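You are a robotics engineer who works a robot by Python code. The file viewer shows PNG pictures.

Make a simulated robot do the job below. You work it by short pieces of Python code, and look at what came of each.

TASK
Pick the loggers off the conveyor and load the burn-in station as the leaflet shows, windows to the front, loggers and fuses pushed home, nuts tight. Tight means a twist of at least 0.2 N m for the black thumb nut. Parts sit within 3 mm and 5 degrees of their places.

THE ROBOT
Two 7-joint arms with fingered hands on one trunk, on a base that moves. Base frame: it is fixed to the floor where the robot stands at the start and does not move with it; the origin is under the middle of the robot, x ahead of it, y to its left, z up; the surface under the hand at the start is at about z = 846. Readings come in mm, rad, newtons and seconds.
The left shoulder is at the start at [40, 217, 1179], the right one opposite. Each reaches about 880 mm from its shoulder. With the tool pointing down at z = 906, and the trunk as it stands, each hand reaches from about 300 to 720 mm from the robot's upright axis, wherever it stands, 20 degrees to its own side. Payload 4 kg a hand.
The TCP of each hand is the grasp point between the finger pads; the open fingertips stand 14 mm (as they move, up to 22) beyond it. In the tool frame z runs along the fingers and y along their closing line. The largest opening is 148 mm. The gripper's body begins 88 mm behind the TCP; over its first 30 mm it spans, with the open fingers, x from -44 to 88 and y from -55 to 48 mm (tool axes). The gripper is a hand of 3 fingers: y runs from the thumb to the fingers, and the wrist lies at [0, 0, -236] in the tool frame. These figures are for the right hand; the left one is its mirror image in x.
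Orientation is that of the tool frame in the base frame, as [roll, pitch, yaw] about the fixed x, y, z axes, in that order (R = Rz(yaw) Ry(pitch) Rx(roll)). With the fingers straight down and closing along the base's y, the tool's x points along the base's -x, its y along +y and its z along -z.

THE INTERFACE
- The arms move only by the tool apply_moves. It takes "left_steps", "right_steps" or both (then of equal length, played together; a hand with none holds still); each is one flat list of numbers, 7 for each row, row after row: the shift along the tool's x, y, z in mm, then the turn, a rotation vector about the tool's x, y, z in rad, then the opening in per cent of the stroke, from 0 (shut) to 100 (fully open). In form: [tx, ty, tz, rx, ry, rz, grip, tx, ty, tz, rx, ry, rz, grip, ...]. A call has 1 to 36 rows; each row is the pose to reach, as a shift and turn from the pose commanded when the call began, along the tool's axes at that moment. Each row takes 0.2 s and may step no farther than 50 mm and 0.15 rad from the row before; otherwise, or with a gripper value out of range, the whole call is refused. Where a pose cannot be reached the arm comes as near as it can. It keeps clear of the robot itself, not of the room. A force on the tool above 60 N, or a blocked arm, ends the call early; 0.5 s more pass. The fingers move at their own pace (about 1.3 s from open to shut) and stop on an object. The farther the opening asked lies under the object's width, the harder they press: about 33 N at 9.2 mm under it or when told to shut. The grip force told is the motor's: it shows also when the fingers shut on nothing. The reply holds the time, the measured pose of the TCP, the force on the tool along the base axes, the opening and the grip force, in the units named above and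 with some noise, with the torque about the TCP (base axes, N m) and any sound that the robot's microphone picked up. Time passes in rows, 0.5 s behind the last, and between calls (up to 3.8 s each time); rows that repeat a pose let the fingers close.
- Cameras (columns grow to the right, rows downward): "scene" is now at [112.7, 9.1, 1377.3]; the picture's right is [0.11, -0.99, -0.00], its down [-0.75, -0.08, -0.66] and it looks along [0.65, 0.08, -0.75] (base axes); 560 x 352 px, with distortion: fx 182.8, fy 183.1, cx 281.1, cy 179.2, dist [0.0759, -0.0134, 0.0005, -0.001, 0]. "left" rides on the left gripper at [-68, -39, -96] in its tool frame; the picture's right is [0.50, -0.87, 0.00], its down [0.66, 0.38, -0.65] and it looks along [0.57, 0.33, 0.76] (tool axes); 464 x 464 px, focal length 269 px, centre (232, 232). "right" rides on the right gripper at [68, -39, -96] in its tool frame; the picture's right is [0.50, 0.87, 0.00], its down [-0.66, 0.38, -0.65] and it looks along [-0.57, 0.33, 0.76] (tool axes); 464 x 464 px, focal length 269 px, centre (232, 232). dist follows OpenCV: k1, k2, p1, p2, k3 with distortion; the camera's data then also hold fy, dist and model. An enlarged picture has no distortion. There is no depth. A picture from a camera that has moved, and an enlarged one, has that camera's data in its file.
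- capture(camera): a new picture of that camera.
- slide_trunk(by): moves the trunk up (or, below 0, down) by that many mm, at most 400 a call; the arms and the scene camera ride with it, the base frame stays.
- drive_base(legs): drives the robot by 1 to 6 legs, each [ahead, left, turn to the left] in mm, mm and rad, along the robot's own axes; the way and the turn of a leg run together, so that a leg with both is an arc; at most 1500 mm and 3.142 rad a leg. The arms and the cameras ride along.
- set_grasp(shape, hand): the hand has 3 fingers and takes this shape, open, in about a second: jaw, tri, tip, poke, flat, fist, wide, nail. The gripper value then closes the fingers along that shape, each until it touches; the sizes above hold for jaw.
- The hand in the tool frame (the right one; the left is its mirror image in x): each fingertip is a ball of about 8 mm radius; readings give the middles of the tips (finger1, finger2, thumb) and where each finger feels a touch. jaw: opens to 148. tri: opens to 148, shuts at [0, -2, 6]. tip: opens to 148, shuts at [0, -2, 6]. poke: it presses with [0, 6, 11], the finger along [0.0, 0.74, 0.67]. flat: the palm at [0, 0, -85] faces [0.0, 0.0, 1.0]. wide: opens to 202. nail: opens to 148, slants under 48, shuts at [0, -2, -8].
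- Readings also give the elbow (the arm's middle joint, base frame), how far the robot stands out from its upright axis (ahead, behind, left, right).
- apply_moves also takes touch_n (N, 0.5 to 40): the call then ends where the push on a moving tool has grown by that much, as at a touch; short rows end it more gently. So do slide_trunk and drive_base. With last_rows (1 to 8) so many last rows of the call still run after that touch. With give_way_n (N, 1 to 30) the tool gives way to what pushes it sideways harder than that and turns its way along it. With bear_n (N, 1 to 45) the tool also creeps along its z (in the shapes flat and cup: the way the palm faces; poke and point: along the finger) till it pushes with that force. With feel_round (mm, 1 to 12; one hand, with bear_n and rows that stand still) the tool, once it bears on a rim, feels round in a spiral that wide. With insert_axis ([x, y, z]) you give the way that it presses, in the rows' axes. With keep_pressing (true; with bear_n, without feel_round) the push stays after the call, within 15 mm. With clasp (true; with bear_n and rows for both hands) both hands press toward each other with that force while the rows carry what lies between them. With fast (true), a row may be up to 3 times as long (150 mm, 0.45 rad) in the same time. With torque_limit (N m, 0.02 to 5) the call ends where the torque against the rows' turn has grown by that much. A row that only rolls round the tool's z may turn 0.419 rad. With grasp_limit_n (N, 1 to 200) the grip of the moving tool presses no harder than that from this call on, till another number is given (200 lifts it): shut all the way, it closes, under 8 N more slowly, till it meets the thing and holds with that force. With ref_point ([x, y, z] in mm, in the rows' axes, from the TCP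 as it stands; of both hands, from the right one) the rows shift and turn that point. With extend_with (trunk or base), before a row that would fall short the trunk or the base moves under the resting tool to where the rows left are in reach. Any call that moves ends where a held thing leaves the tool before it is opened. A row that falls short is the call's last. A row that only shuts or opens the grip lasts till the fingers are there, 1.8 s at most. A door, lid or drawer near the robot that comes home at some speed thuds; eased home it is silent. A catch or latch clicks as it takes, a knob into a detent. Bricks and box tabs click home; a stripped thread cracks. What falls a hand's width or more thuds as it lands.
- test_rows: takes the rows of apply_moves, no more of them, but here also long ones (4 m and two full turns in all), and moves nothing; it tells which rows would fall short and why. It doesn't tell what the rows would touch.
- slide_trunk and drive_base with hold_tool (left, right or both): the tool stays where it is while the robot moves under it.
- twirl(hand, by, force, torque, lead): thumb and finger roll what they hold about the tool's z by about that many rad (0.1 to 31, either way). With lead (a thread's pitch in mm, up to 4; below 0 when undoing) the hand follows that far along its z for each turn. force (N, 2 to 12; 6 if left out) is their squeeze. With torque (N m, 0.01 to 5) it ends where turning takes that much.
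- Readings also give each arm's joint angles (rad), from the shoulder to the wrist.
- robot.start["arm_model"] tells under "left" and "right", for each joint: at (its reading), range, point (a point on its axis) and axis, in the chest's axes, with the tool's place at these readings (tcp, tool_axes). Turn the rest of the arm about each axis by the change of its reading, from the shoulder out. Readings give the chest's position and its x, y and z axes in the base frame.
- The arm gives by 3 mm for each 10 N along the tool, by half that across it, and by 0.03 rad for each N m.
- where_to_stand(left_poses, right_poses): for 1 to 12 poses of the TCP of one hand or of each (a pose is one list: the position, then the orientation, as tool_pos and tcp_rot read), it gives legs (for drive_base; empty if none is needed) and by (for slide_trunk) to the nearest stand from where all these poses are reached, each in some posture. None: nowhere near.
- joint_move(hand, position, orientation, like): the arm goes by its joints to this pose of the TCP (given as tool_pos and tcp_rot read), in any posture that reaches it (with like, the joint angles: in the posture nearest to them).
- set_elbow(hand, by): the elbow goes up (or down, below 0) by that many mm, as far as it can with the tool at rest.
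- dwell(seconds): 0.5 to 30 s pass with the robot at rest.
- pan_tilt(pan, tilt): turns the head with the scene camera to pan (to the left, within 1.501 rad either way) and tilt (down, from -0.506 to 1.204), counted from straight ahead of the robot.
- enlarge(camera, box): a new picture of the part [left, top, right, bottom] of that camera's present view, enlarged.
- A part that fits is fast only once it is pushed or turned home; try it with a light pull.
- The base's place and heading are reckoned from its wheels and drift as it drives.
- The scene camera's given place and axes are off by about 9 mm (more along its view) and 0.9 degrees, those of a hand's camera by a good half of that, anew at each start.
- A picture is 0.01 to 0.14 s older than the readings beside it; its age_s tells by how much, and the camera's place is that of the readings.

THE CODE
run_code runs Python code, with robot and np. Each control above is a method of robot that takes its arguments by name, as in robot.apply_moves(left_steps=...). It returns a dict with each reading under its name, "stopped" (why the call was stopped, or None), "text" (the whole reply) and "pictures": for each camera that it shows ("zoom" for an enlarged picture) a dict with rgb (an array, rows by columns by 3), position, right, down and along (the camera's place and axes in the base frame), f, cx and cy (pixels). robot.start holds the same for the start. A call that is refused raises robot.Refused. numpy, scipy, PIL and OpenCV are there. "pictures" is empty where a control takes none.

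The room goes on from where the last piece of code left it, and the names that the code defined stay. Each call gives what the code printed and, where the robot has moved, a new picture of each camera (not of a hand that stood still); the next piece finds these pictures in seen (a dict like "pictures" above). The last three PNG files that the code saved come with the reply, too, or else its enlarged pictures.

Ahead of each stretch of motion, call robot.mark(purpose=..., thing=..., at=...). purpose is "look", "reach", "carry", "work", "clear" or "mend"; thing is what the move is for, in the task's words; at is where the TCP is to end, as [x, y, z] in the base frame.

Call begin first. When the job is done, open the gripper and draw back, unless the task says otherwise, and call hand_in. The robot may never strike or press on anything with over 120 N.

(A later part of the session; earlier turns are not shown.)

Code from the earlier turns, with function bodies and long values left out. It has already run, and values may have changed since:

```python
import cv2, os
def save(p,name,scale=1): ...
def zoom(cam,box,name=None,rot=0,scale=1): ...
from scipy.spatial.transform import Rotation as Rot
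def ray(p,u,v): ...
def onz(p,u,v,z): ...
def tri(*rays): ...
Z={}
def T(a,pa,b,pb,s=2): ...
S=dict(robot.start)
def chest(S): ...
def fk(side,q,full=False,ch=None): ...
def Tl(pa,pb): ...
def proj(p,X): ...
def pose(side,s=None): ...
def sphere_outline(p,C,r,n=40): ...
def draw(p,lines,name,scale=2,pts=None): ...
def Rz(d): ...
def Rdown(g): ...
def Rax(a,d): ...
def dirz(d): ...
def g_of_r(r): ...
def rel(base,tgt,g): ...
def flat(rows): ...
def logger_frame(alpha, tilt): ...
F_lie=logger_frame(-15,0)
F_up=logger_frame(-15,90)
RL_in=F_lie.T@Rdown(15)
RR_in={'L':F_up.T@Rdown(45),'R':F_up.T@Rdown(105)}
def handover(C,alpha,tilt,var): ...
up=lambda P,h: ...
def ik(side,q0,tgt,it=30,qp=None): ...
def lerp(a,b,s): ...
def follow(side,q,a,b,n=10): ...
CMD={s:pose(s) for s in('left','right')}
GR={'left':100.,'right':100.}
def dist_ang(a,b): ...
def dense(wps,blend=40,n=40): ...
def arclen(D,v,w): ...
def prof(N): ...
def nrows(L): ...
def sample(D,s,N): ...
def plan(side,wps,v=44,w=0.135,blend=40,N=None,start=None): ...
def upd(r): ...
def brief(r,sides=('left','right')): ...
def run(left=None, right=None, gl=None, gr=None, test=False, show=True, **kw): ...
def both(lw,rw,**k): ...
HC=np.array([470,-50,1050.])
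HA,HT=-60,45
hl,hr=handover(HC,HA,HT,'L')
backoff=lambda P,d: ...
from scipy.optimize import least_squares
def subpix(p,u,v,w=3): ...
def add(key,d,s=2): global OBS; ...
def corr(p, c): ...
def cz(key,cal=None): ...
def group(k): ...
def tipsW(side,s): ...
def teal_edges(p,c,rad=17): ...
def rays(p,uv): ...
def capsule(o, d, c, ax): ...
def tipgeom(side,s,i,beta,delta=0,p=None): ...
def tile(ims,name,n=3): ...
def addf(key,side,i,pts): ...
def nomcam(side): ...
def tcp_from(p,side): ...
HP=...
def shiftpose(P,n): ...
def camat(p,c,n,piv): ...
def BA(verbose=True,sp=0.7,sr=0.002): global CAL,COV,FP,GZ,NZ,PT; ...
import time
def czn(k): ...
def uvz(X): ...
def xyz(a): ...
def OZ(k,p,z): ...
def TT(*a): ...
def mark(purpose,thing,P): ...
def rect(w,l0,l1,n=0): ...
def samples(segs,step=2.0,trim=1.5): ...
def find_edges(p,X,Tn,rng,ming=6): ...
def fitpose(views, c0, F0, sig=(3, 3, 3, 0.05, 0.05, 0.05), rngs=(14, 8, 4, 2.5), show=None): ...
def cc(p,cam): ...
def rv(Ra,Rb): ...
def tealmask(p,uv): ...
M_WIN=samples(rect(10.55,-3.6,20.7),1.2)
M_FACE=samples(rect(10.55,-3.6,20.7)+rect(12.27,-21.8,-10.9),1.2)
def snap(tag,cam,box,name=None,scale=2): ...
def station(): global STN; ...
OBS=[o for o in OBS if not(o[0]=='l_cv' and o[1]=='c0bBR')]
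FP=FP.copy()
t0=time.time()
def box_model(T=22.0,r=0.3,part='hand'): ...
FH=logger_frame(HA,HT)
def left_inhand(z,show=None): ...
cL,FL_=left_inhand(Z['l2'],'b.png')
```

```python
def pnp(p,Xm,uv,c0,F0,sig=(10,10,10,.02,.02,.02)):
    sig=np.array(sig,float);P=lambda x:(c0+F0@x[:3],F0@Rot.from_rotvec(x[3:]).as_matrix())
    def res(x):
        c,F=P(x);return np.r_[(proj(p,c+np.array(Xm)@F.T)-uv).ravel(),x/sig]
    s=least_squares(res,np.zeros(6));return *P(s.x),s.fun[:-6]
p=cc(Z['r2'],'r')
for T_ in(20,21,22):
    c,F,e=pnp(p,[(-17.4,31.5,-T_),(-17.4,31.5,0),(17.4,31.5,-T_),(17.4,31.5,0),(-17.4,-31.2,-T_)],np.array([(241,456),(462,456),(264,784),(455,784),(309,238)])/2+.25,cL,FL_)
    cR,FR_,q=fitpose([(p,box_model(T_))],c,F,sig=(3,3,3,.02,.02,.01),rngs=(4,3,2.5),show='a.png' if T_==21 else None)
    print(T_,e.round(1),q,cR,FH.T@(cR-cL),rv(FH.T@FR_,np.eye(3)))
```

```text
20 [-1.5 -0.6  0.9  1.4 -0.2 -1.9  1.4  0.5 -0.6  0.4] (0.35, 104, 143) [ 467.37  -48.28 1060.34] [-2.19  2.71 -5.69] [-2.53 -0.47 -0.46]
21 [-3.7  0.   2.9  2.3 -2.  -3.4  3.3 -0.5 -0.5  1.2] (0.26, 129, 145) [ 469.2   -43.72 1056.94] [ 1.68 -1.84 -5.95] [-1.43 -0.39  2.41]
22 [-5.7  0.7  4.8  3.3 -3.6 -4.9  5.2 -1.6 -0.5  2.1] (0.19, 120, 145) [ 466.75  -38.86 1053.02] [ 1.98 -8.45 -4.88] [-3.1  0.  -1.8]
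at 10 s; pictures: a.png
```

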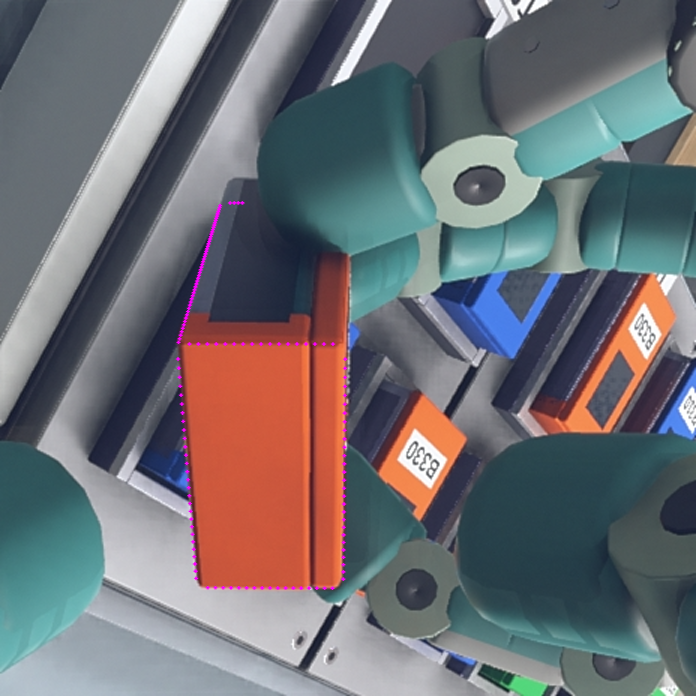

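```python
for T_ in(19,19.5,20):
    c,F,e=pnp(p,[(-17.4,31.5,-T_),(-17.4,31.5,0),(17.4,31.5,-T_),(17.4,31.5,0),(-17.4,-31.2,-T_)],np.array([(241,456),(462,456),(264,784),(455,784),(309,238)])/2+.25,cL,FL_)
    print(T_,e.round(1),FH.T@(c-cL),rv(FH.T@F,np.eye(3)))
LT=20.0
cR=cL+FH@np.array([-2.6,3.0,-5.8]);FR_=FH@Rot.from_rotvec(np.radians([-1.8,-.1,-.3])).as_matrix()
def right_grasp(c,F,var): return c+F@np.array([4.7 if var=='L' else -4.7,28,-LT/2]),F@RR_in[var]
CMD['right']=(HP[2]['right'][0],CMD['right'][1])
g=right_grasp(cR,FR_,'L');print(g[0],hr[0],FH.T@(g[0]-hr[0]))
Rp=plan('right',[backoff(g,22),g],v=16,blend=12)
rt=run(None,Rp,None,None,test=True)
if 'every row' in rt['text']:
    mark('reach','orange logger',g)
    r=run(None,Rp+[g,g],None,[GR['right']]*len(Rp)+[0,0],grasp_limit_n=25);brief(r,['left'])
```

```text
19 [ 0.7 -1.2 -1.2  0.5  1.6 -0.5 -0.6  1.5 -0.5 -0.3] [-1.88  2.29 -6.11] [-2.27  0.11  0.35]
19.5 [-0.4 -0.9 -0.1  0.9  0.7 -1.2  0.4  1.  -0.5  0. ] [-1.55  1.62 -5.78] [-2.48  0.08  0.28]
20 [-1.5 -0.6  0.9  1.4 -0.2 -1.9  1.4  0.5 -0.6  0.4] [-1.21  0.93 -5.45] [-2.7   0.05  0.21]
[ 484.99  -69.88 1072.33] [ 482.93  -65.4  1069.8 ] [-0.46  5.26 -1.68]
every row is in reach
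t 12.7 stopped: None
  right [ 485.2  -70.  1072.4] err [ 0.21 -0.12  0.07] [-0.15  0.13  0.04] F [1.7, 0.3, -0.4] T [-0.01, -0.03, -0.03] op 21.2 gf 18.2 tips [[14.4, 9.1, 5.0], [-14.4, 8.9, 5.0], [0.3, -16.8, 4.5]]
  + left_mean force : [-1.02, -0.49, -0.53]
  + left_touch : [[-20.8, 7.4, 4.8], [10.4, 5.9, 4.6], [-3.3, -22.1, 4.9]]
  + right_mean force : [1.45, 0.65, 0.29]
  + right_touch : [[12.2, 4.8, 5.4], [-11.1, 5.7, 5.9], [2.0, -12.6, 4.8]]
  + right joints allow a turn about the tool's z of : [1.222, -4.712]
t 12.7 stopped: None
  left [ 459.8  -32.6 1044.6] err [ 0.05 -0.36 -0.45] [-0.02 -0.05  0.11] F [-1.7, -0.5, -1.1] T [0.04, 0.0, -0.08] op 37.0 gf 15.5 tips [[-24.4, 12.2, 5.1], [16.1, 9.2, 4.1], [0.3, -27.9, 4.8]]
  + left_mean force : [-1.02, -0.49, -0.53]
  + left_touch : [[-20.8, 7.4, 4.8], [10.4, 5.9, 4.6], [-3.3, -22.1, 4.9]]
  + right_mean force : [1.45, 0.65, 0.29]
  + right_touch : [[12.2, 4.8, 5.4], [-11.1, 5.7, 5.9], [2.0, -12.6, 4.8]]
  + right joints allow a turn about the tool's z of : [1.222, -4.712]
at 13 s; pictures: scene, right
```

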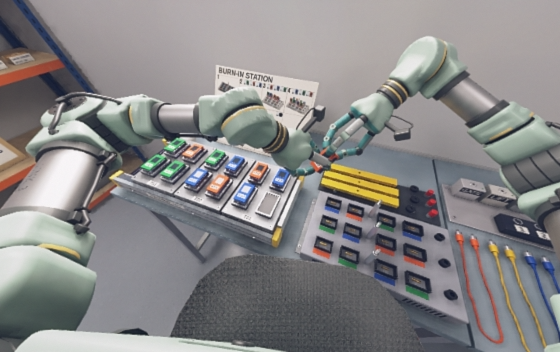

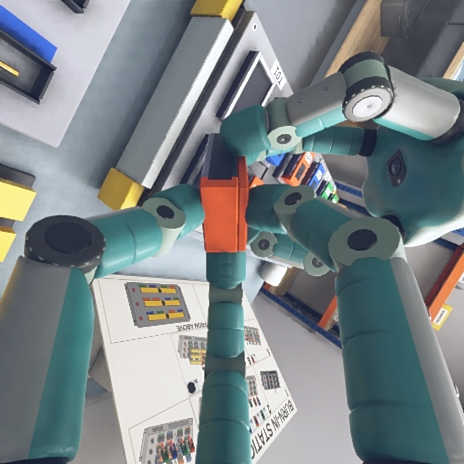

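```python
z1=zoom('scene',[295,120,365,190]);z2=zoom('right',[170,110,310,290])
lb=backoff(CMD['left'],30)
mark('clear','orange logger',lb)
Lp=[CMD['left']]*2+plan('left',[lb],v=15)
r=run(Lp,None,g_of_r(36));brief(r,['right'])
z3=zoom('right',[170,110,310,290]);z4=zoom('left',[120,70,350,300]);z5=zoom('scene',[295,120,365,190])
tile([z1['rgb'],z2['rgb'],z3['rgb'],z4['rgb'],z5['rgb']],'a.png',3)
```

```text
t 14.9 stopped: None
  left [ 449.3  -14.1 1065.4] err [ 0.16 -0.23 -0.86] [-0.14 -0.    0.06] F [-0.9, 0.3, -0.2] T [0.0, 0.0, 0.02] op 55.9 gf 0.1 tips [[-31.0, 18.5, 5.6], [31.6, 18.0, 5.9], [0.0, -36.1, 6.4]]
  + right_touch : [[12.5, 4.2, 4.5], [-11.2, 5.6, 5.2], [2.1, -12.5, 5.0]]
  + left joints allow a turn about the tool's z of : [3.84, -4.363]
t 14.9 stopped: None
  right [ 484.8  -69.9 1072.4] err [-0.19 -0.02  0.07] [-0.15  0.13  0.04] F [-0.6, 0.1, -0.3] T [-0.01, -0.02, 0.02] op 21.2 gf 17.8 tips [[15.0, 8.9, 5.1], [-14.4, 8.9, 5.0], [0.3, -16.8, 4.5]]
  + right_touch : [[12.5, 4.2, 4.5], [-11.2, 5.6, 5.2], [2.1, -12.5, 5.0]]
  + left joints allow a turn about the tool's z of : [3.84, -4.363]
at 15 s; pictures: scene, left, a.png
```

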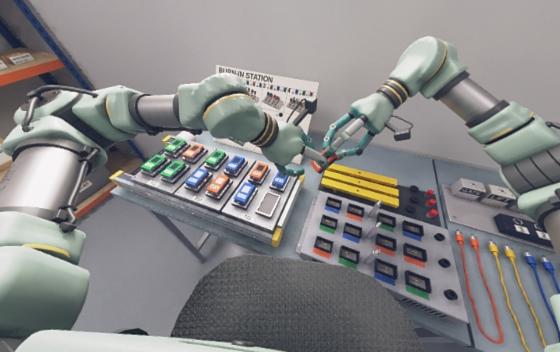

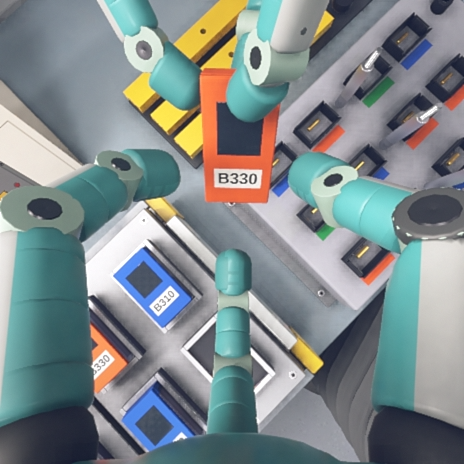

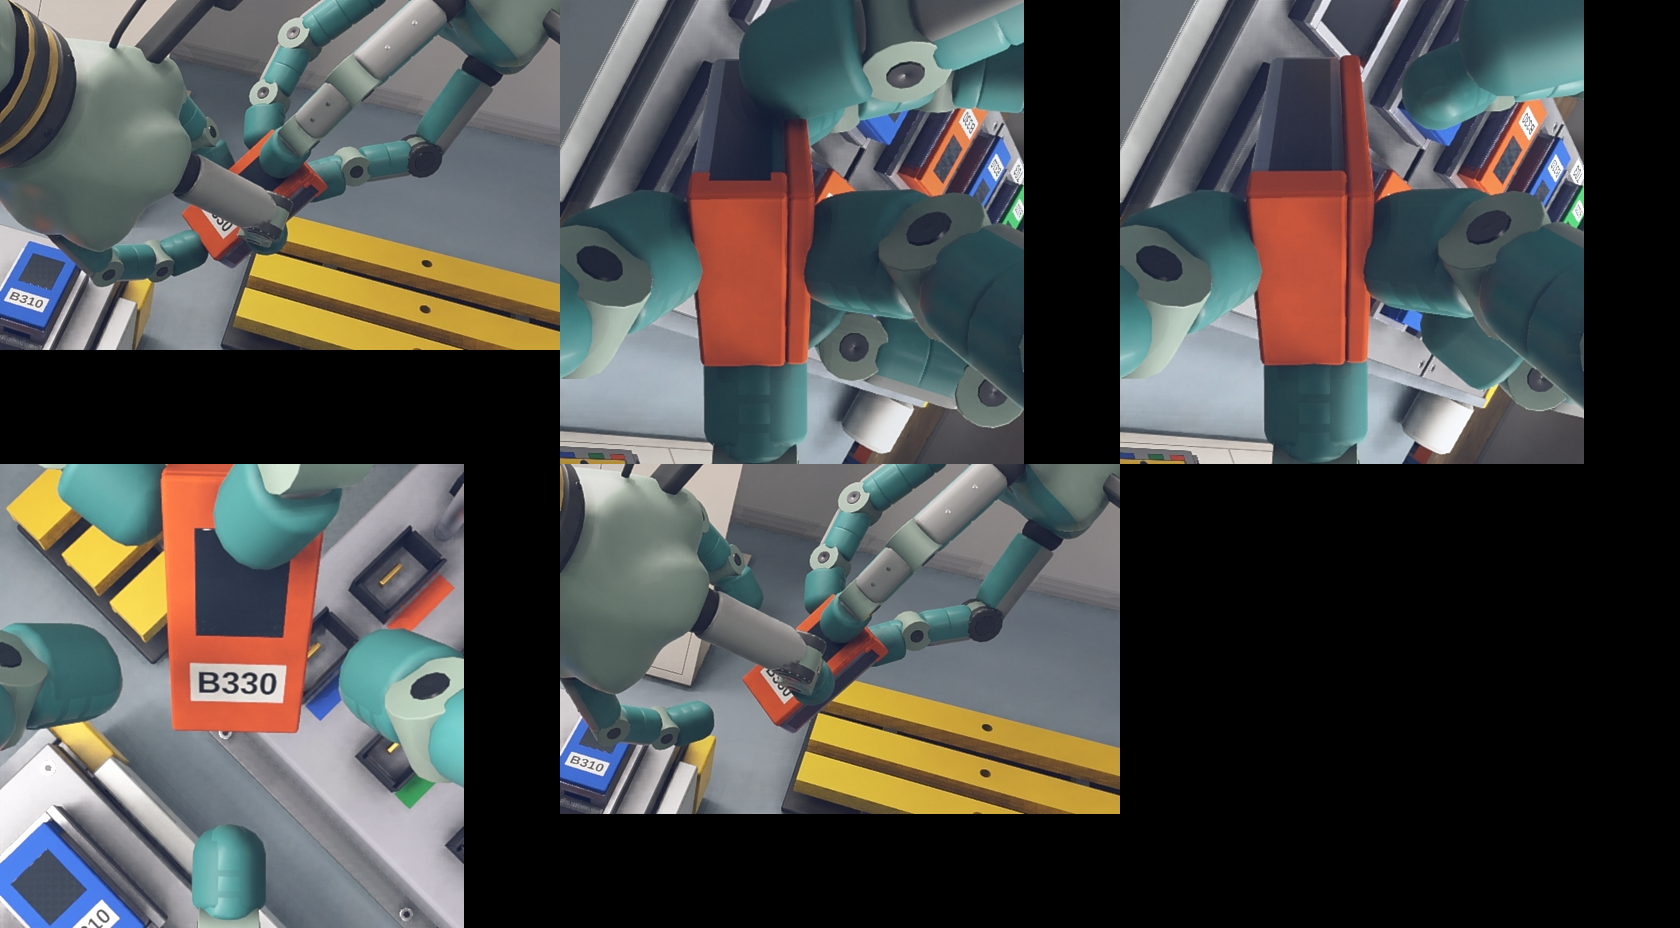

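```python
F_LIE=Rz(0.2)@F_lie
guess={'c0b':(455,187),'c1f':(360,257),'c1b':(455,257),'c2f':(360,351),'c2b':(455,351),'c3f':(360,421),'c3b':(455,421),'c4f':(360,514),'c4b':(455,514),'c5f':(360,584),'c5b':(455,584)}
LG={}
for k,g_ in guess.items():
    key='s_cv' if k[1] in '012' else 's_c2';p=cz(key)
    c,F,q=fitpose([(p,M_FACE)],xyz([g_[0],g_[1],956]),F_LIE,sig=(4,4,.05,.001,.001,.01),rngs=(7,4,2.5))
    LG[k]=c;print(k,q,uvz(c),rv(F,F_LIE))
ims=[]
for key in('s_cv','s_c2'):
    p=cz(key);im=p['rgb'].copy()
    for k,c in LG.items():
        for a in proj(p,c+M_FACE[0][::3]@F_LIE.T): cv2.circle(im,tuple(((a-.5)*16).astype(int).tolist()),10,(255,0,255),-1,cv2.LINE_AA,4)
    ims.append(cv2.resize(im,None,fx=1.5,fy=1.5))
tile(ims,'a.png',2)
```

```text
c0b (0.34, 132, 132) [454.88 185.95 956.01] [ 0.   -0.03 -0.09]
c1f (0.32, 132, 132) [361.01 262.1  956.01] [ 0.01 -0.04 -0.07]
c1b (0.19, 93, 132) [454.46 255.04 956.  ] [-0.01 -0.01 -0.59]
c2f (0.27, 132, 132) [359.88 350.85 956.01] [ 0.02 -0.03  0.03]
c2b (0.25, 132, 132) [455.28 351.22 956.01] [ 0.02 -0.03 -0.09]
c3f (0.35, 132, 132) [358.35 425.69 956.01] [ 0.03 -0.05  0.01]
c3b (0.24, 88, 132) [454.88 419.53 956.  ] [-0.   -0.01 -0.83]
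c4f (0.29, 132, 132) [358.31 514.88 956.01] [ 0.04 -0.04 -0.03]
c4b (0.22, 131, 132) [454.05 516.7  956.01] [ 0.02 -0.03 -0.27]
c5f (0.34, 85, 132) [359.19 579.31 956.  ] [ 0.   -0.01 -2.86]
c5b (0.34, 84, 132) [454.23 582.09 956.  ] [ 0.   -0.01 -3.3 ]
at 15 s; pictures: a.png
```

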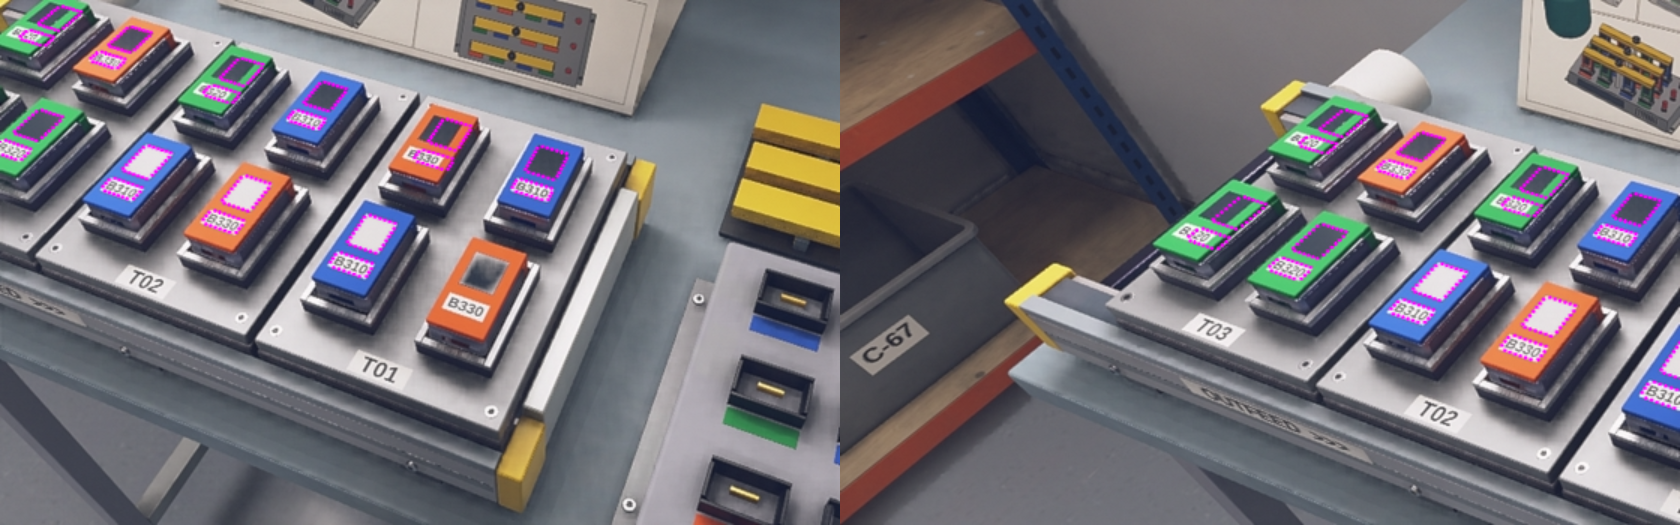

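```python
for k,g_ in {'c1b':(455,263),'c3b':(455,427),'c5f':(358,592),'c5b':(454,593)}.items():
    key='s_cv' if k[1] in '012' else 's_c2';p=cz(key)
    c,F,q=fitpose([(p,M_FACE)],xyz([g_[0],g_[1],956]),F_LIE,sig=(4,4,.05,.001,.001,.01),rngs=(7,4,2.5))
    LG[k]=c;print(k,q,uvz(c),rv(F,F_LIE))
# station frame: origin on the deck under the back stud
ST_C=xyz([462.8,-95.5,888.8]);ST_R=Rz(-14.7)
ROW={'b':0,'m':-70,'f':-140};COL=[108,42,-42,-108]
def sock_pose(name,h,C=None,R=None):
    # face-centre pose of a logger whose bottom is h above the deck
    C=ST_C if C is None else C;R=ST_R if R is None else R
    F=R@Rz(15)@F_up
    return C+R@np.array([ROW[name[0]]-LT/2,COL[int(name[1])],h+31.3]),F
def left_grasp(c,F): return c+F@np.array([0,-16.5,-0.7]),F@RL_in
def lhover(k): return up(left_grasp(LG[k],F_LIE),45)
gs=right_grasp(*sock_pose('b1',26),'L')
via=(np.r_[gs[0][:2],1062],gs[1])
lh=lhover('c0b')
Lp,Rp=both([(np.r_[lh[0][:2],1060],lh[1]),lh],[via,gs],blend=45)
print(len(Lp),gs[0],lh[0]);rt=run(Lp,Rp,None,None,test=True)
if 'every row' in rt['text']:
    mark('carry','orange logger',gs);r=run(Lp,Rp,None,None)
```

```text
c1b (0.2, 132, 132) [454.43 262.32 956.01] [ 0.01 -0.03 -0.02]
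c3b (0.3, 132, 132) [454.83 426.69 956.01] [ 0.02 -0.04  0.07]
c5f (0.16, 132, 132) [359.36 590.08 956.  ] [ 1.7  -0.47  0.12]
c5b (0.27, 132, 132) [454.53 592.84 956.  ] [ 0.02 -0.03 -0.1 ]
12 [ 434.16 -166.86  974.1 ] [ 471.56   66.1  1000.31]
every row is in reach
t 18.5 stopped: None
  left [470.8  66.1 998.3] err [-0.76  0.   -2.01] [ 0.06 -0.1  -0.1 ] F [-1.1, 0.1, -1.1] T [0.0, -0.01, 0.0] op 55.9 gf 0.1 tips [[-31.0, 18.5, 5.6], [31.6, 18.0, 5.9], [0.0, -36.1, 6.4]]
  right [ 434.4 -165.1  971.4] err [ 0.24  1.76 -2.7 ] [0.14 0.39 0.11] F [-0.5, 0.3, 0.5] T [-0.01, 0.02, 0.0] op 22.4 gf 17.9 tips [[14.5, 8.0, 4.7], [-14.5, 8.1, 4.4], [-0.5, -17.9, 5.2]]
  + right_touch : [[12.3, 3.4, 4.6], [-9.3, 5.7, 4.5], [3.8, -13.5, 5.2]]
  + left joints allow a turn about the tool's z of : [2.443, -4.014]
  + right joints allow a turn about the tool's z of : [2.094, -4.538]
at 18 s; pictures: scene, right, left
```

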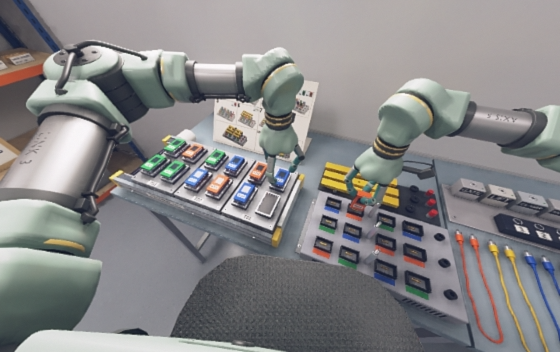

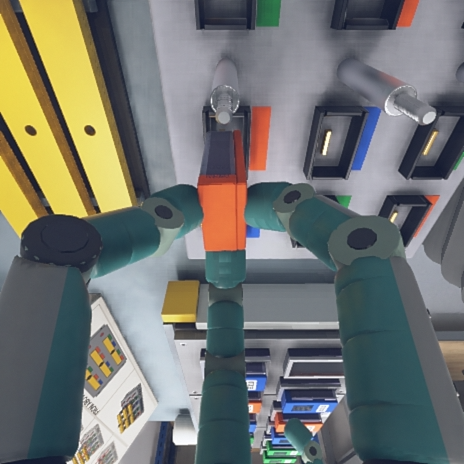

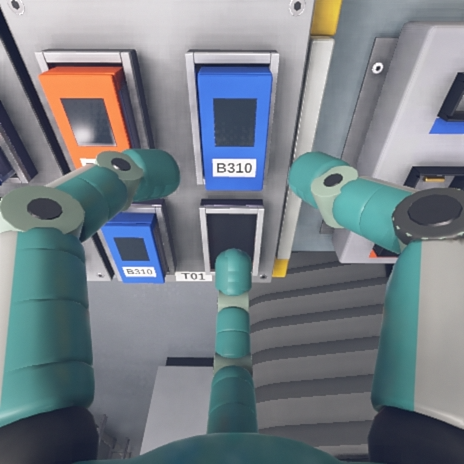

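```python
print(S['chest position'],S['trunk travel left (down, up)'],S['right_joint angles'])
station()
snap('r3','right',[160,80,330,260],'a.png');snap('s3','scene',[325,170,390,230],'b.png');snap('r3b','right',[190,0,464,270],'c.png');snap('l3','left',[160,40,310,220]);snap('r3c','right',[0,0,200,240])
```

```text
[5.8, -0.4, 1180.3] [-350.0, 156.0] [1.62, 0.702, -1.534, 2.04, -2.154, 1.972, 1.471]
at 18 s; pictures: a.png, b.png, c.png
```

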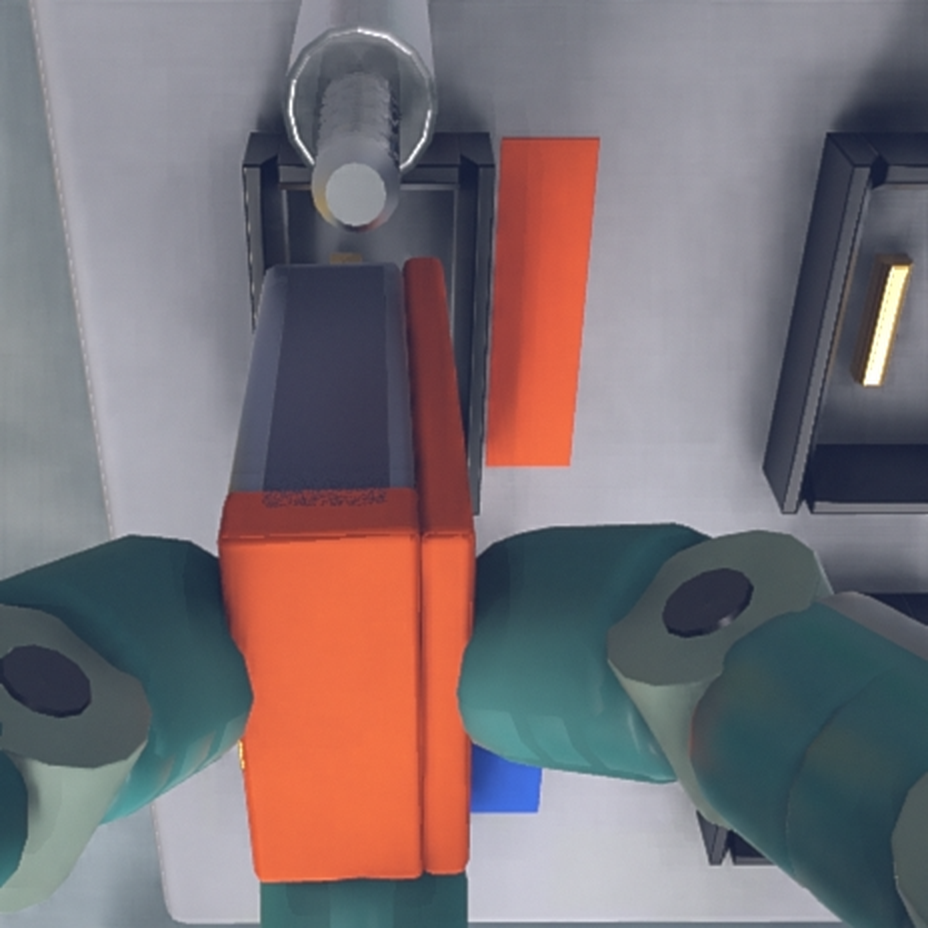

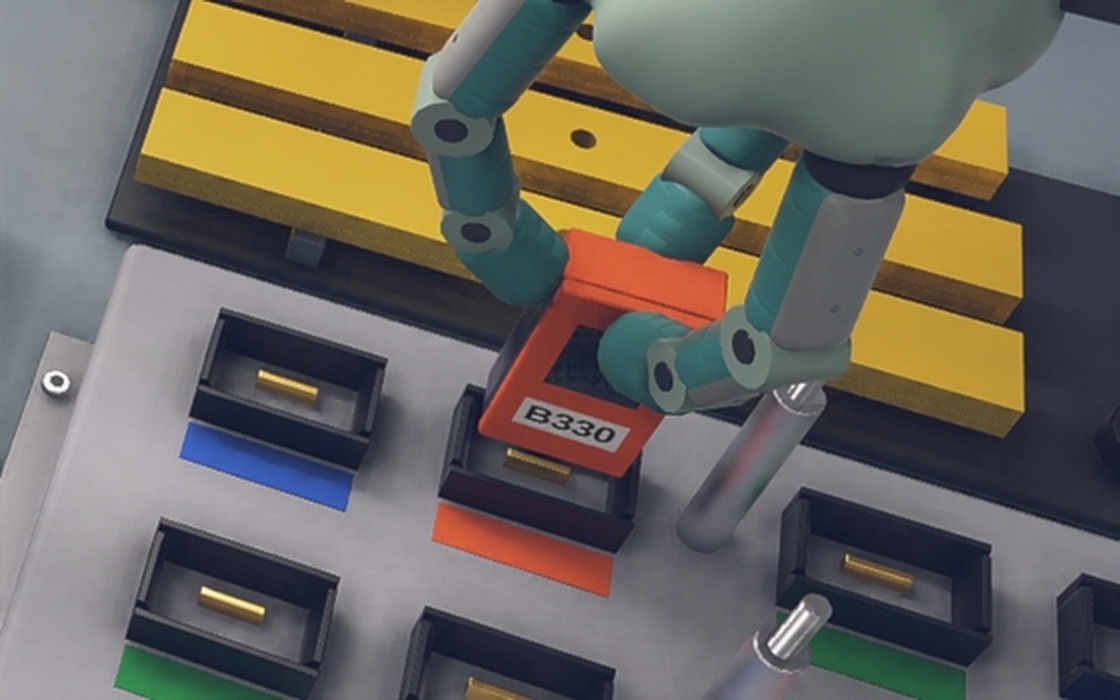

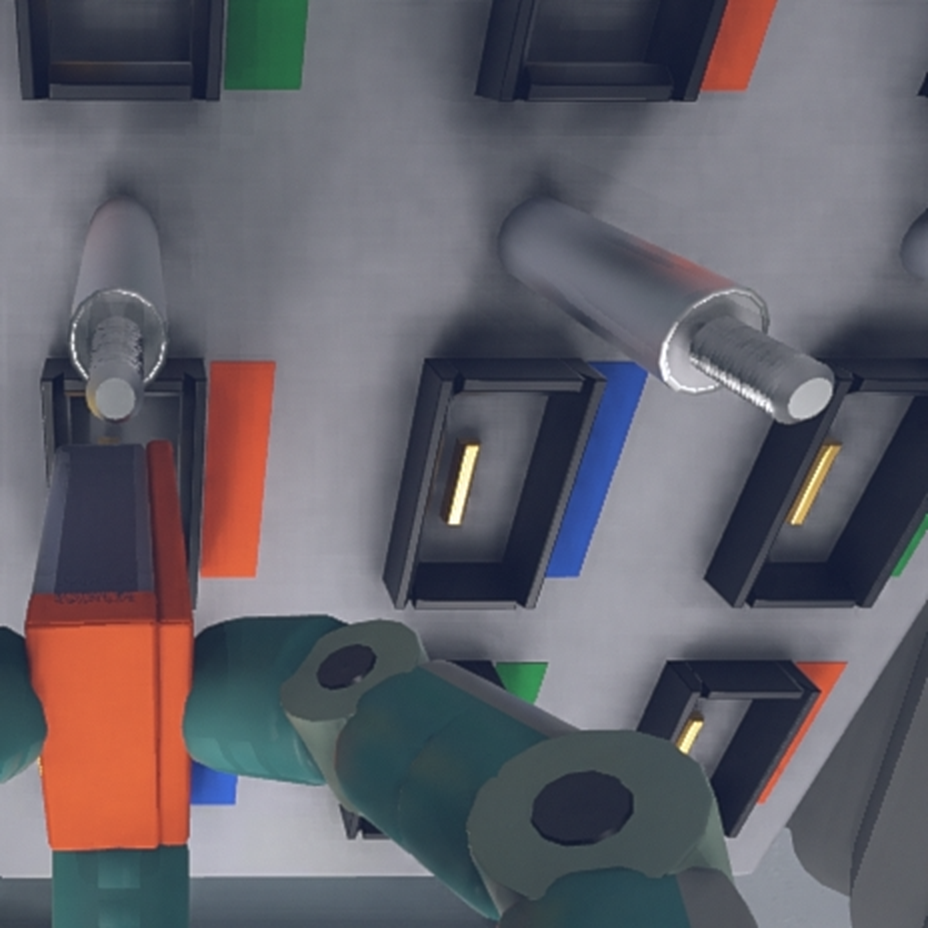

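```python
COLR={'b':'BOGB','m':'GBOO','f':'OGBG'}
def label_model(fr=-28.0,hw=21.9):
    P=[];Tn=[];N_=[];C=[]
    for r_,u0 in ROW.items():
        for j,v0 in enumerate(COL):
            for a,b,n in(((fr,-hw),(fr,hw),(1,0)),((fr,hw),(fr+8,hw),(0,-1)),((fr,-hw),(fr+8,-hw),(0,1))):
                m=samples([((u0+a[0],v0+a[1],0),(u0+b[0],v0+b[1],0))],4 if n[0] else 1.3,1.2)
                P+=list(m[0]);Tn+=list(m[1]);N_+=[np.array([n[0],n[1],0.])]*len(m[0]);C+=[COLR[r_][j]]*len(m[0])
    return np.array(P),np.array(Tn),np.array(N_),np.array(C)
M_LAB=label_model()
def cclass(p,uv):
    if 'hsv' not in p: p['hsv']=cv2.cvtColor(cv2.GaussianBlur(p['rgb'],(0,0),0.7),cv2.COLOR_RGB2HSV)
    h,w=p['hsv'].shape[:2];i=np.clip(uv[:,1].astype(int),0,h-1);j=np.clip(uv[:,0].astype(int),0,w-1);H,Sa_,Va=p['hsv'][i,j].T.astype(int)
    o=np.full(len(uv),'-');o[(Sa_<60)&(Va>75)]='g';sat=Sa_>95
    o[sat&((H<14)|(H>172))]='O';o[sat&(H>50)&(H<80)]='G';o[sat&(H>103)&(H<125)&(Va>70)]='B'
    o[(uv[:,0]<2)|(uv[:,1]<2)|(uv[:,0]>w-2)|(uv[:,1]>h-2)]='-'
    return o
def vis_labels(p,C,R,d):
    X=C+M_LAB[0]@R.T;n=M_LAB[2]@R.T
    ok=(cclass(p,proj(p,X+d*n))==M_LAB[3])&(cclass(p,proj(p,X-d*n))=='g')&((X-p['position'])@p['along']>10)
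    return M_LAB[0][ok],M_LAB[1][ok]
def fit_station(ps,C=None,R=None,show=None,sig=(3,3,1.5,.003,.003,.004)):
    C=ST_C if C is None else C;R=ST_R if R is None else R
    c,F,q=fitpose([(p,vis_labels(p,C,R,4)) for p in ps],C,R,sig=sig,rngs=(16,9,4))
    views=[(p,vis_labels(p,c,F,1.0)) for p in ps]
    x=fitpose(views,c,F,sig=sig,rngs=(2.5,2),show=show)
    return x
def rebase(p,c,F):
    # the camera's pose in the station's own frame
    q=dict(p);q['position']=F.T@(p['position']-c)
    for k in('right','down','along'): q[k]=F.T@p[k]
    return q
pr=[cc(Z[k],'r') for k in('r3b','r3')];cs,Fs,q=fit_station(pr,show='a.png');print(q,uvz(cs),rv(Fs,ST_R))
snap('s3b','scene',[300,175,450,305])
ps=[cc(Z[k],'s') for k in('s3b','s3')];cs2,Fs2,q=fit_station(ps,show='b.png');print(q,uvz(cs2),rv(Fs2,ST_R))
a=rebase(pr[0],cs,Fs);b=rebase(pr[1],cs,Fs);s_=rebase(ps[1],cs2,Fs2)
o2=lambda p,q,z:onz(p,q[0]/2+.25,q[1]/2+.25,z)
print('b1 base corners',o2(b,(251,133),0),o2(b,(490,133),0),'m1 base',o2(a,(427,359),0),o2(a,(384,581),0),o2(a,(577,359),0))
print('b2 base',o2(a,(22,99),0),'label',o2(b,(502,138),0),o2(b,(599,138),0),o2(b,(570,465),0))
for n,q1,q2 in(('b1 FR top',(494,166),(634,520)),('stud',(356,194),(0,0))):
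    if q2[0]: print(n,tri(ray(b,q1[0]/2+.25,q1[1]/2+.25),ray(s_,q2[0]/2+.25,q2[1]/2+.25)))
print('b1 rim',o2(b,(243,166),12),o2(b,(494,166),12),'m1 rim',o2(a,(396,608),12),o2(a,(537,608),12),o2(a,(441,377),12),o2(a,(606,377),12))
print('stud',o2(b,(356,194),83.3),o2(a,(811,398),83.3))
```

```text
(0.14, 122, 125) [461.78 -96.27 886.61] [ 0.15 -0.03 -0.03]
(0.1, 262, 263) [463.96 -95.72 886.95] [ 0.16 -0.04 -0.08]
b1 base corners [14.34 19.53  0.  ] [-14.64  19.52   0.  ] m1 base [-56.11  19.64   0.  ] [-56.08  64.99   0.  ] [-83.96  19.64   0.  ]
b2 base [ 15.6  -18.74   0.  ] label [-16.13  20.09   0.  ] [-27.94  20.09   0.  ] [-28.06  63.83   0.  ]
b1 FR top (array([-13.82,  19.48,  15.04]), [0.6927076704493403, 0.6927076704493135])
b1 rim [14.4  19.79 12.  ] [-14.42  19.78  12.  ] m1 rim [-56.03  64.83  12.  ] [-85.36  64.88  12.  ] [-55.55  19.3   12.  ] [-84.49  19.29  12.  ]
stud [-0.01  0.46 83.3 ] [-70.93   0.43  83.3 ]
at 18 s; pictures: a.png, b.png
```

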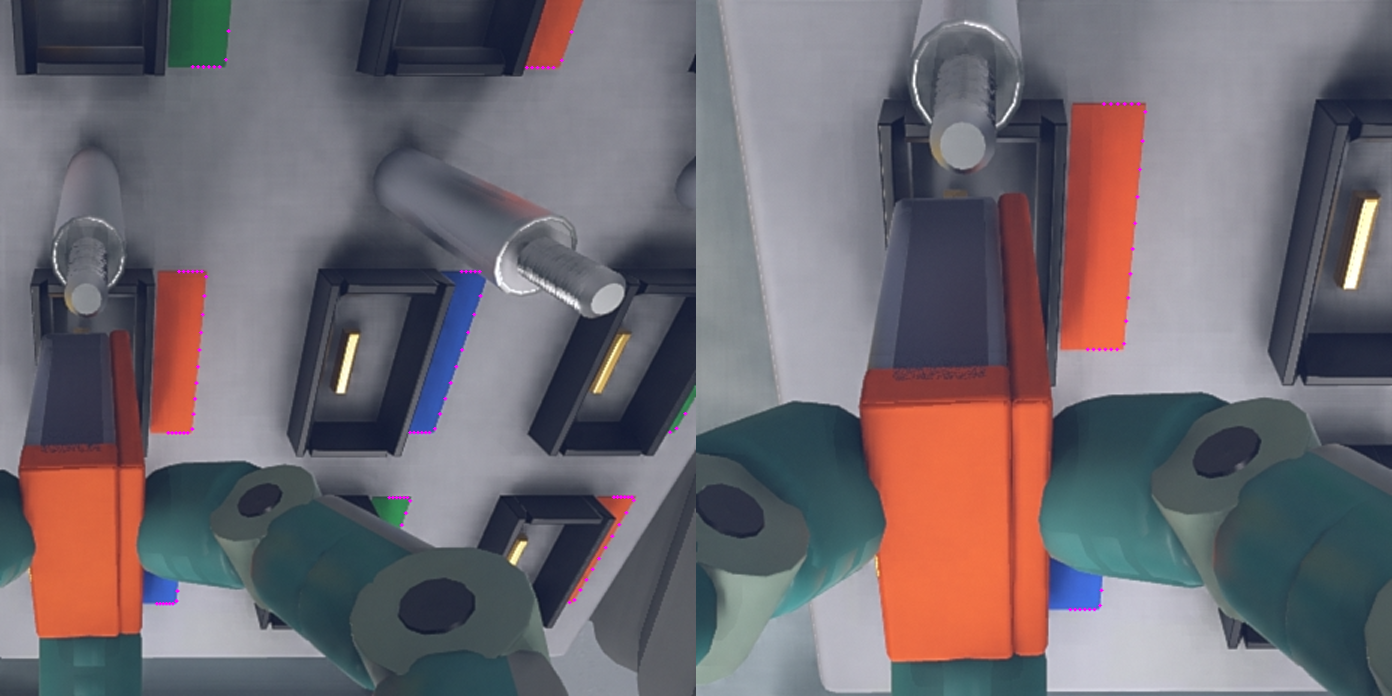

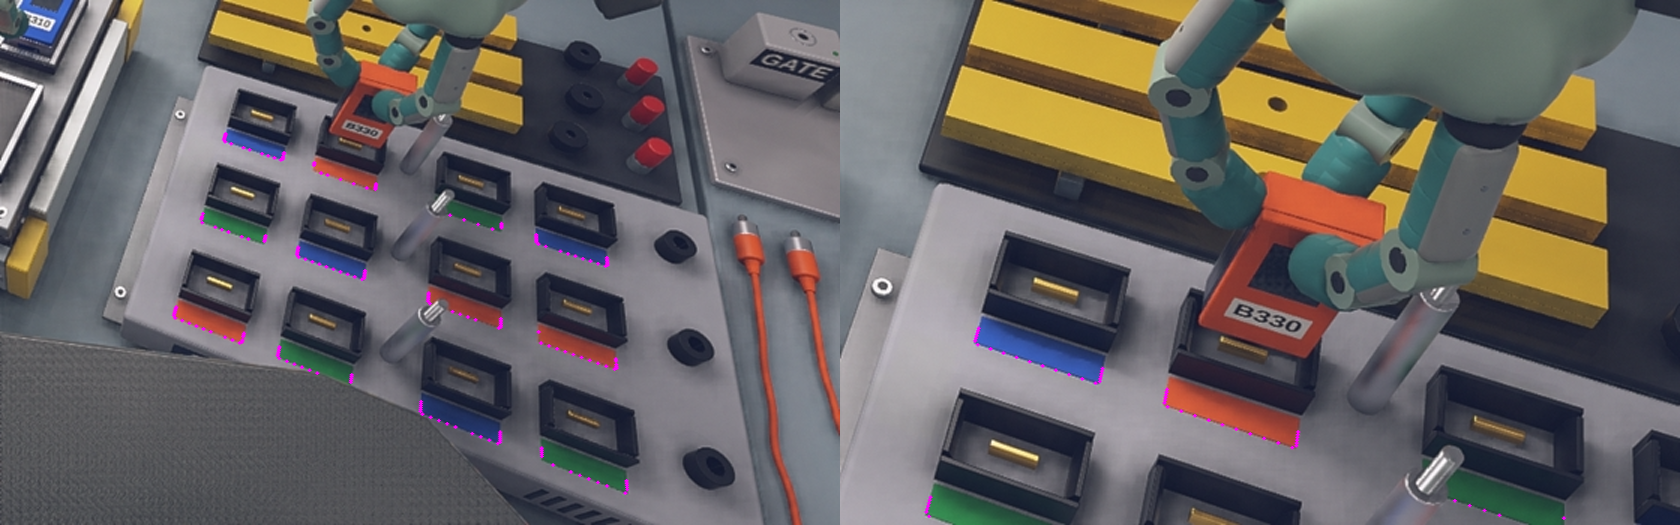

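```python
ST_C=xyz([462.3,-96.0,886.8]);ST_R=Rot.from_rotvec(np.radians([0.1,-0.02,-0.04])).as_matrix()@ST_R
def isfinger(p,uv):
    cclass(p,uv[:1]);h,w=p['hsv'].shape[:2];bad=np.zeros(len(uv),bool)
    for dx,dy in((0,0),(4,0),(-4,0),(0,4),(0,-4)):
        i=np.clip(uv[:,1].astype(int)+dy,0,h-1);j=np.clip(uv[:,0].astype(int)+dx,0,w-1);H,Sa_,Va=p['hsv'][i,j].T.astype(int)
        bad|=(H>=79)&(H<100)&(Sa_>55)
    return bad
def silhouette(p,c,F,lo=(-17.4,-31.2,-20.0),hi=(17.4,31.5,0.0),r=0.9,step=1.5,fingers=True):
    o=F.T@(p['position']-c);lo=np.array(lo)+r;hi=np.array(hi)-r;P=[];Tn=[]
    for ax in range(3):
        a,b=[i for i in range(3) if i!=ax]
        for sa in(0,1):
            for sb in(0,1):
                va=(o[a]>hi[a]) if sa else (o[a]<lo[a]);vb=(o[b]>hi[b]) if sb else (o[b]<lo[b])
                if va==vb: continue
                t=np.eye(3)[ax];out=np.eye(3)[a]*(2*sa-1)+np.eye(3)[b]*(2*sb-1)
                for s in np.arange(lo[ax]+1.5,hi[ax]-1.4,step):
                    x=np.zeros(3);x[ax]=s;x[a]=(hi if sa else lo)[a];x[b]=(hi if sb else lo)[b]
                    n=np.cross(t,x-o);n/=np.linalg.norm(n);n*=np.sign(n@out);P.append(x+r*n);Tn.append(t)
    P=np.array(P);Tn=np.array(Tn)
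    if fingers:
        ok=~isfinger(p,proj(p,c+P@F.T));P,Tn=P[ok],Tn[ok]
    return P,Tn
def face_vis(p,c,F,lmax=8):
    ok=(M_FACE[0][:,1]<lmax)&~isfinger(p,proj(p,c+M_FACE[0]@F.T));return M_FACE[0][ok],M_FACE[1][ok]
def cat(*ms): return np.concatenate([m[0] for m in ms]),np.concatenate([m[1] for m in ms])
def fit_held(prs,pss,c,F,show=None,rngs=(9,6,4,2.5,2)):
    for rng in rngs:
        views=[(prs,silhouette(prs,c,F))]+([(pss,face_vis(pss,c,F))] if pss is not None else [])
        c,F,q=fitpose(views,c,F,sig=(2,2,2,.03,.03,.03),rngs=(rng,),show=show if rng==rngs[-1] else None)
    return c,F,q
t,R=HP[3]['right']
F0=R@RR_in['L'].T;c0=t-F0@np.array([4.7,28,-LT/2])
c0s,F0s=Fs.T@(c0-cs),Fs.T@F0
c,F,q=fit_held(b,s_,c0s,F0s,show='a.png')
F_ST=Rz(15)@F_up
print(q,'expected',c0s,'fit',c,rv(F,F_ST),'bottom centre',c+F@[0,-31.2,-10],'in hand',F0s.T@(c-c0s),rv(F0s.T@F,np.eye(3)))
c1,F1,q=fit_held(b,None,c0s,F0s);print(q,c1,rv(F1,F_ST),c1+F1@[0,-31.2,-10])
```

```text
(0.26, 180, 211) expected [-9.68 43.64 56.9 ] fit [-8.93 43.3  55.21] [ 0.87 -0.53  0.92] bottom centre [ 1.35 43.94 24.11] in hand [-0.33 -1.69 -0.75] [ 0.81 -0.72  1.04]
(0.2, 97, 126) [-8.96 43.26 54.94] [ 1.19 -0.45  1.04] [ 1.27 44.09 23.82]
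at 18 s; pictures: a.png
```

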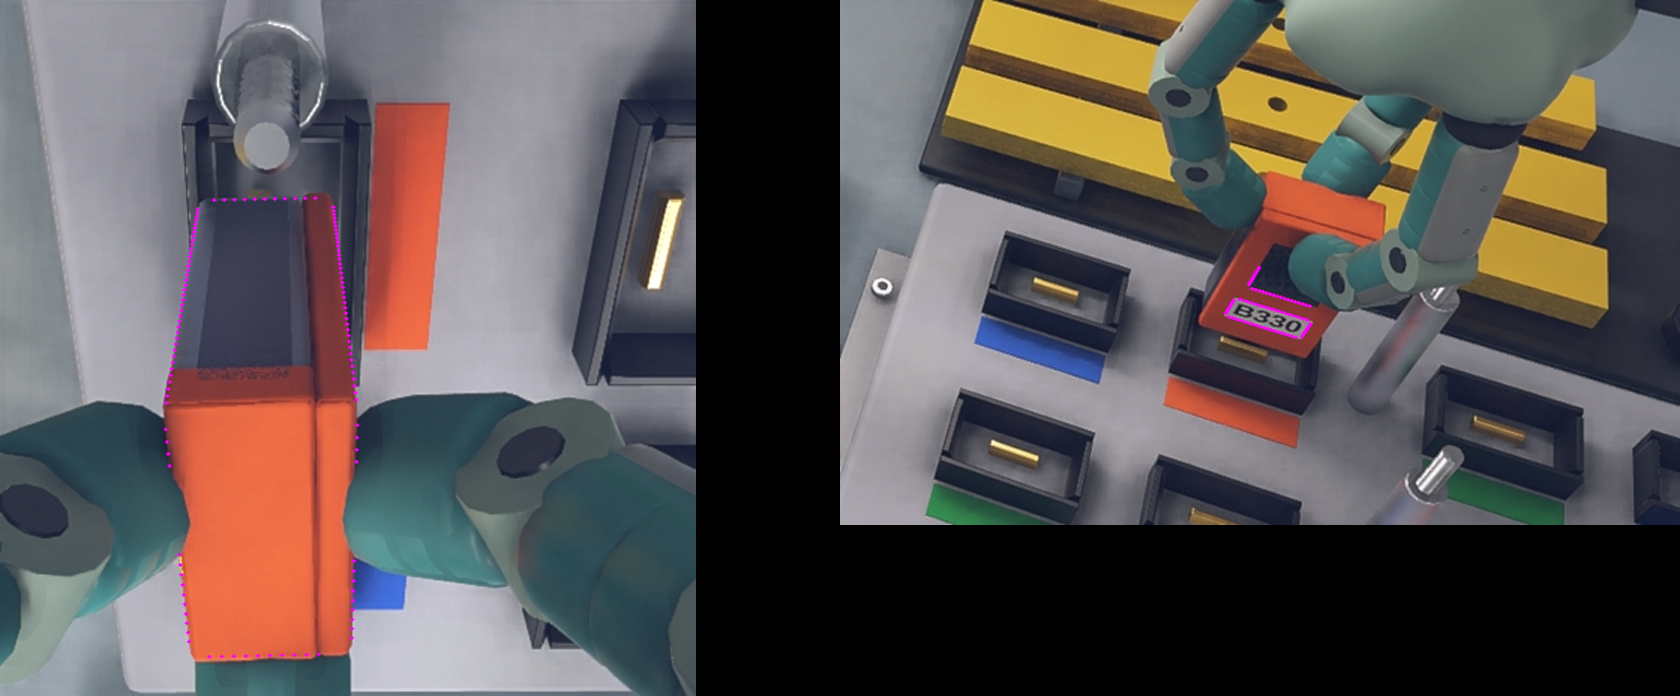

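```python
def tcp_for(cur,tgt,base):
    # hand pose that takes the held thing from pose cur to pose tgt
    D=tgt[1]@cur[1].T;return tgt[0]+D@(base[0]-cur[0]),D@base[1]
CMD['right']=(np.mean([HP[3]['right'][0],pose('right')[0]],0),CMD['right'][1])
cur=(cs+Fs@c,Fs@F);base=CMD['right']
at=lambda h:tcp_for(cur,sock_pose('b1',h,cs,Fs),base)
Rp=[at(h) for h in(20,16,13,10,7,4,1,-1)]
mark('work','orange logger',Rp[-1])
r=run(None,Rp,None,None,touch_n=7);print('h',(pose('right')[0]-at(0)[0]))
z1=zoom('scene',[325,170,390,230]);z2=zoom('right',[160,80,330,260]);tile([z1['rgb'],z2['rgb']],'a.png',2)
```

```text
t 20.3 stopped: None
  right [ 434.2 -166.8  949.8] err [ 1.01 -0.53  3.4 ] [ 0.29 -0.03  0.17] F [-0.2, 1.0, 2.1] T [0.06, 0.03, 0.0] op 23.1 gf 17.4 tips [[14.5, 8.0, 4.7], [-15.4, 7.9, 4.7], [-0.5, -17.9, 5.2]]
  + right_touch : [[12.3, 4.1, 5.4], [-10.2, 5.1, 5.0], [1.8, -14.6, 4.6]]
  + right joints allow a turn about the tool's z of : [1.92, -4.712]
  + heard : snap
h [ 1.01 -0.53  2.4 ]
at 20 s; pictures: scene, right, a.png
```

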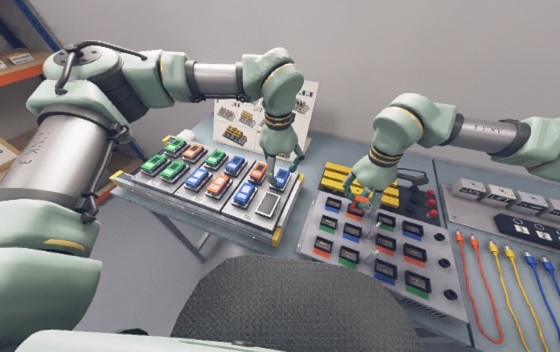

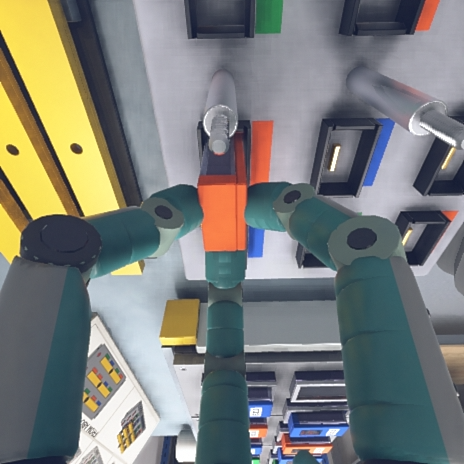

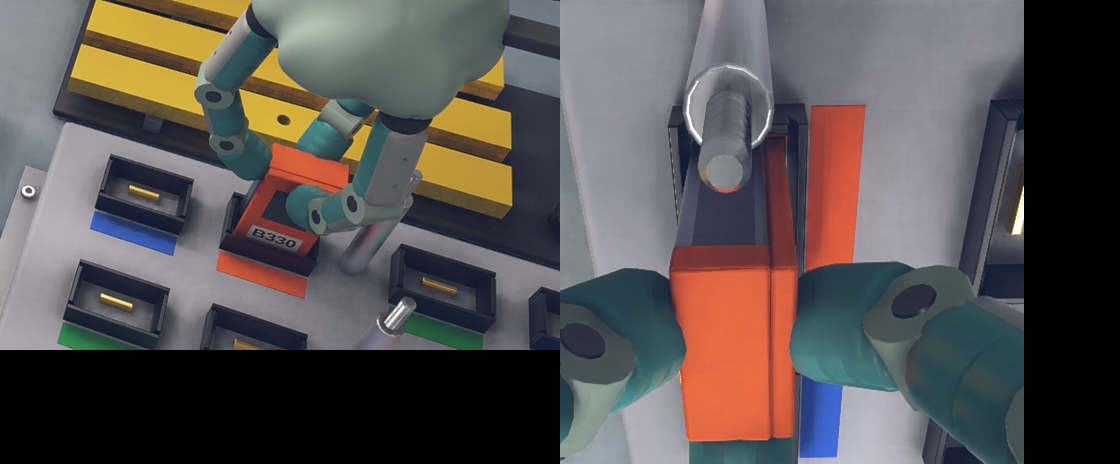

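```python
CMD['right']=(CMD['right'][0]+[0.3,1.3,2.6],CMD['right'][1])
P=CMD['right'];mark('work','orange logger',P)
r=run(None,[P]*4,None,None,bear_n=14);print(r['text'])
```

```text
t 21.3 stopped: None
  right [ 434.6 -166.5  947. ] err [ 1.11 -1.53 -2.  ] [ 0.32 -0.31  0.  ] F [0.9, 0.7, 14.1] T [-0.03, 0.03, 0.01] op 22.9 gf 25.3 tips [[14.5, 8.0, 4.7], [-13.7, 7.8, 5.2], [1.2, -17.2, 4.3]]
  + left_mean force : [-0.1, -0.09, 0.13]
  + right_mean force : [0.63, 1.51, 8.99]
  + right_touch : [[12.3, 3.8, 5.1], [-9.7, 6.7, 4.6], [2.4, -13.7, 3.5]]
  + right joints allow a turn about the tool's z of : [1.92, -4.712]
time_s: 21.3
left_tool_pos: [470.4, 66.5, 998.2]
left_tcp_rot: [3.141, 0.002, -2.878]
left_ft_force: [-0.4, 0.3, -0.9]
left_mean force: [-0.1, -0.09, 0.13]
left_ft_torque: [-0.02, -0.01, -0.02]
left_opening: 55.9
left_gripper_force: 0.0
left_shape: jaw
left_fingertips: [[-31.0, 18.5, 5.6], [31.6, 18.0, 5.9], [0.0, -36.1, 6.4]]
left_joint angles: [1.738, 0.407, -1.621, 1.791, -2.026, 1.885, -0.532]
left_elbow: [384.2, 335.2, 1240.1]
right_tool_pos: [434.6, -166.5, 947.0]
right_tcp_rot: [3.141, -0.01, -2.367]
right_ft_force: [0.9, 0.7, 14.1]
right_mean force: [0.63, 1.51, 8.99]
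right_ft_torque: [-0.03, 0.03, 0.01]
right_opening: 22.9
right_gripper_force: 25.3
right_shape: jaw
right_fingertips: [[14.5, 8.0, 4.7], [-13.7, 7.8, 5.2], [1.2, -17.2, 4.3]]
right_touch: [[12.3, 3.8, 5.1], [-9.7, 6.7, 4.6], [2.4, -13.7, 3.5]]
right_joint angles: [1.571, 0.698, -1.553, 2.039, -2.192, 1.943, 1.504]
right_elbow: [341.4, -427.8, 1180.2]
right joints allow a turn about the tool's z of: [1.92, -4.712]
trunk travel left (down, up): [-350.0, 156.0]
robot x, y, heading: [-0.7, 1.0, 0.001]
stands out: [574.0, 276.0, 392.0, 491.0]
chest position: [4.6, -0.4, 1182.4]
chest axes: [[1.0, 0.0, -0.0038], [0.0, 1.0, -0.0001], [0.0038, 0.0001, 1.0]]
head pan, tilt: [0.113, 0.846]
at 21 s; pictures: scene
```

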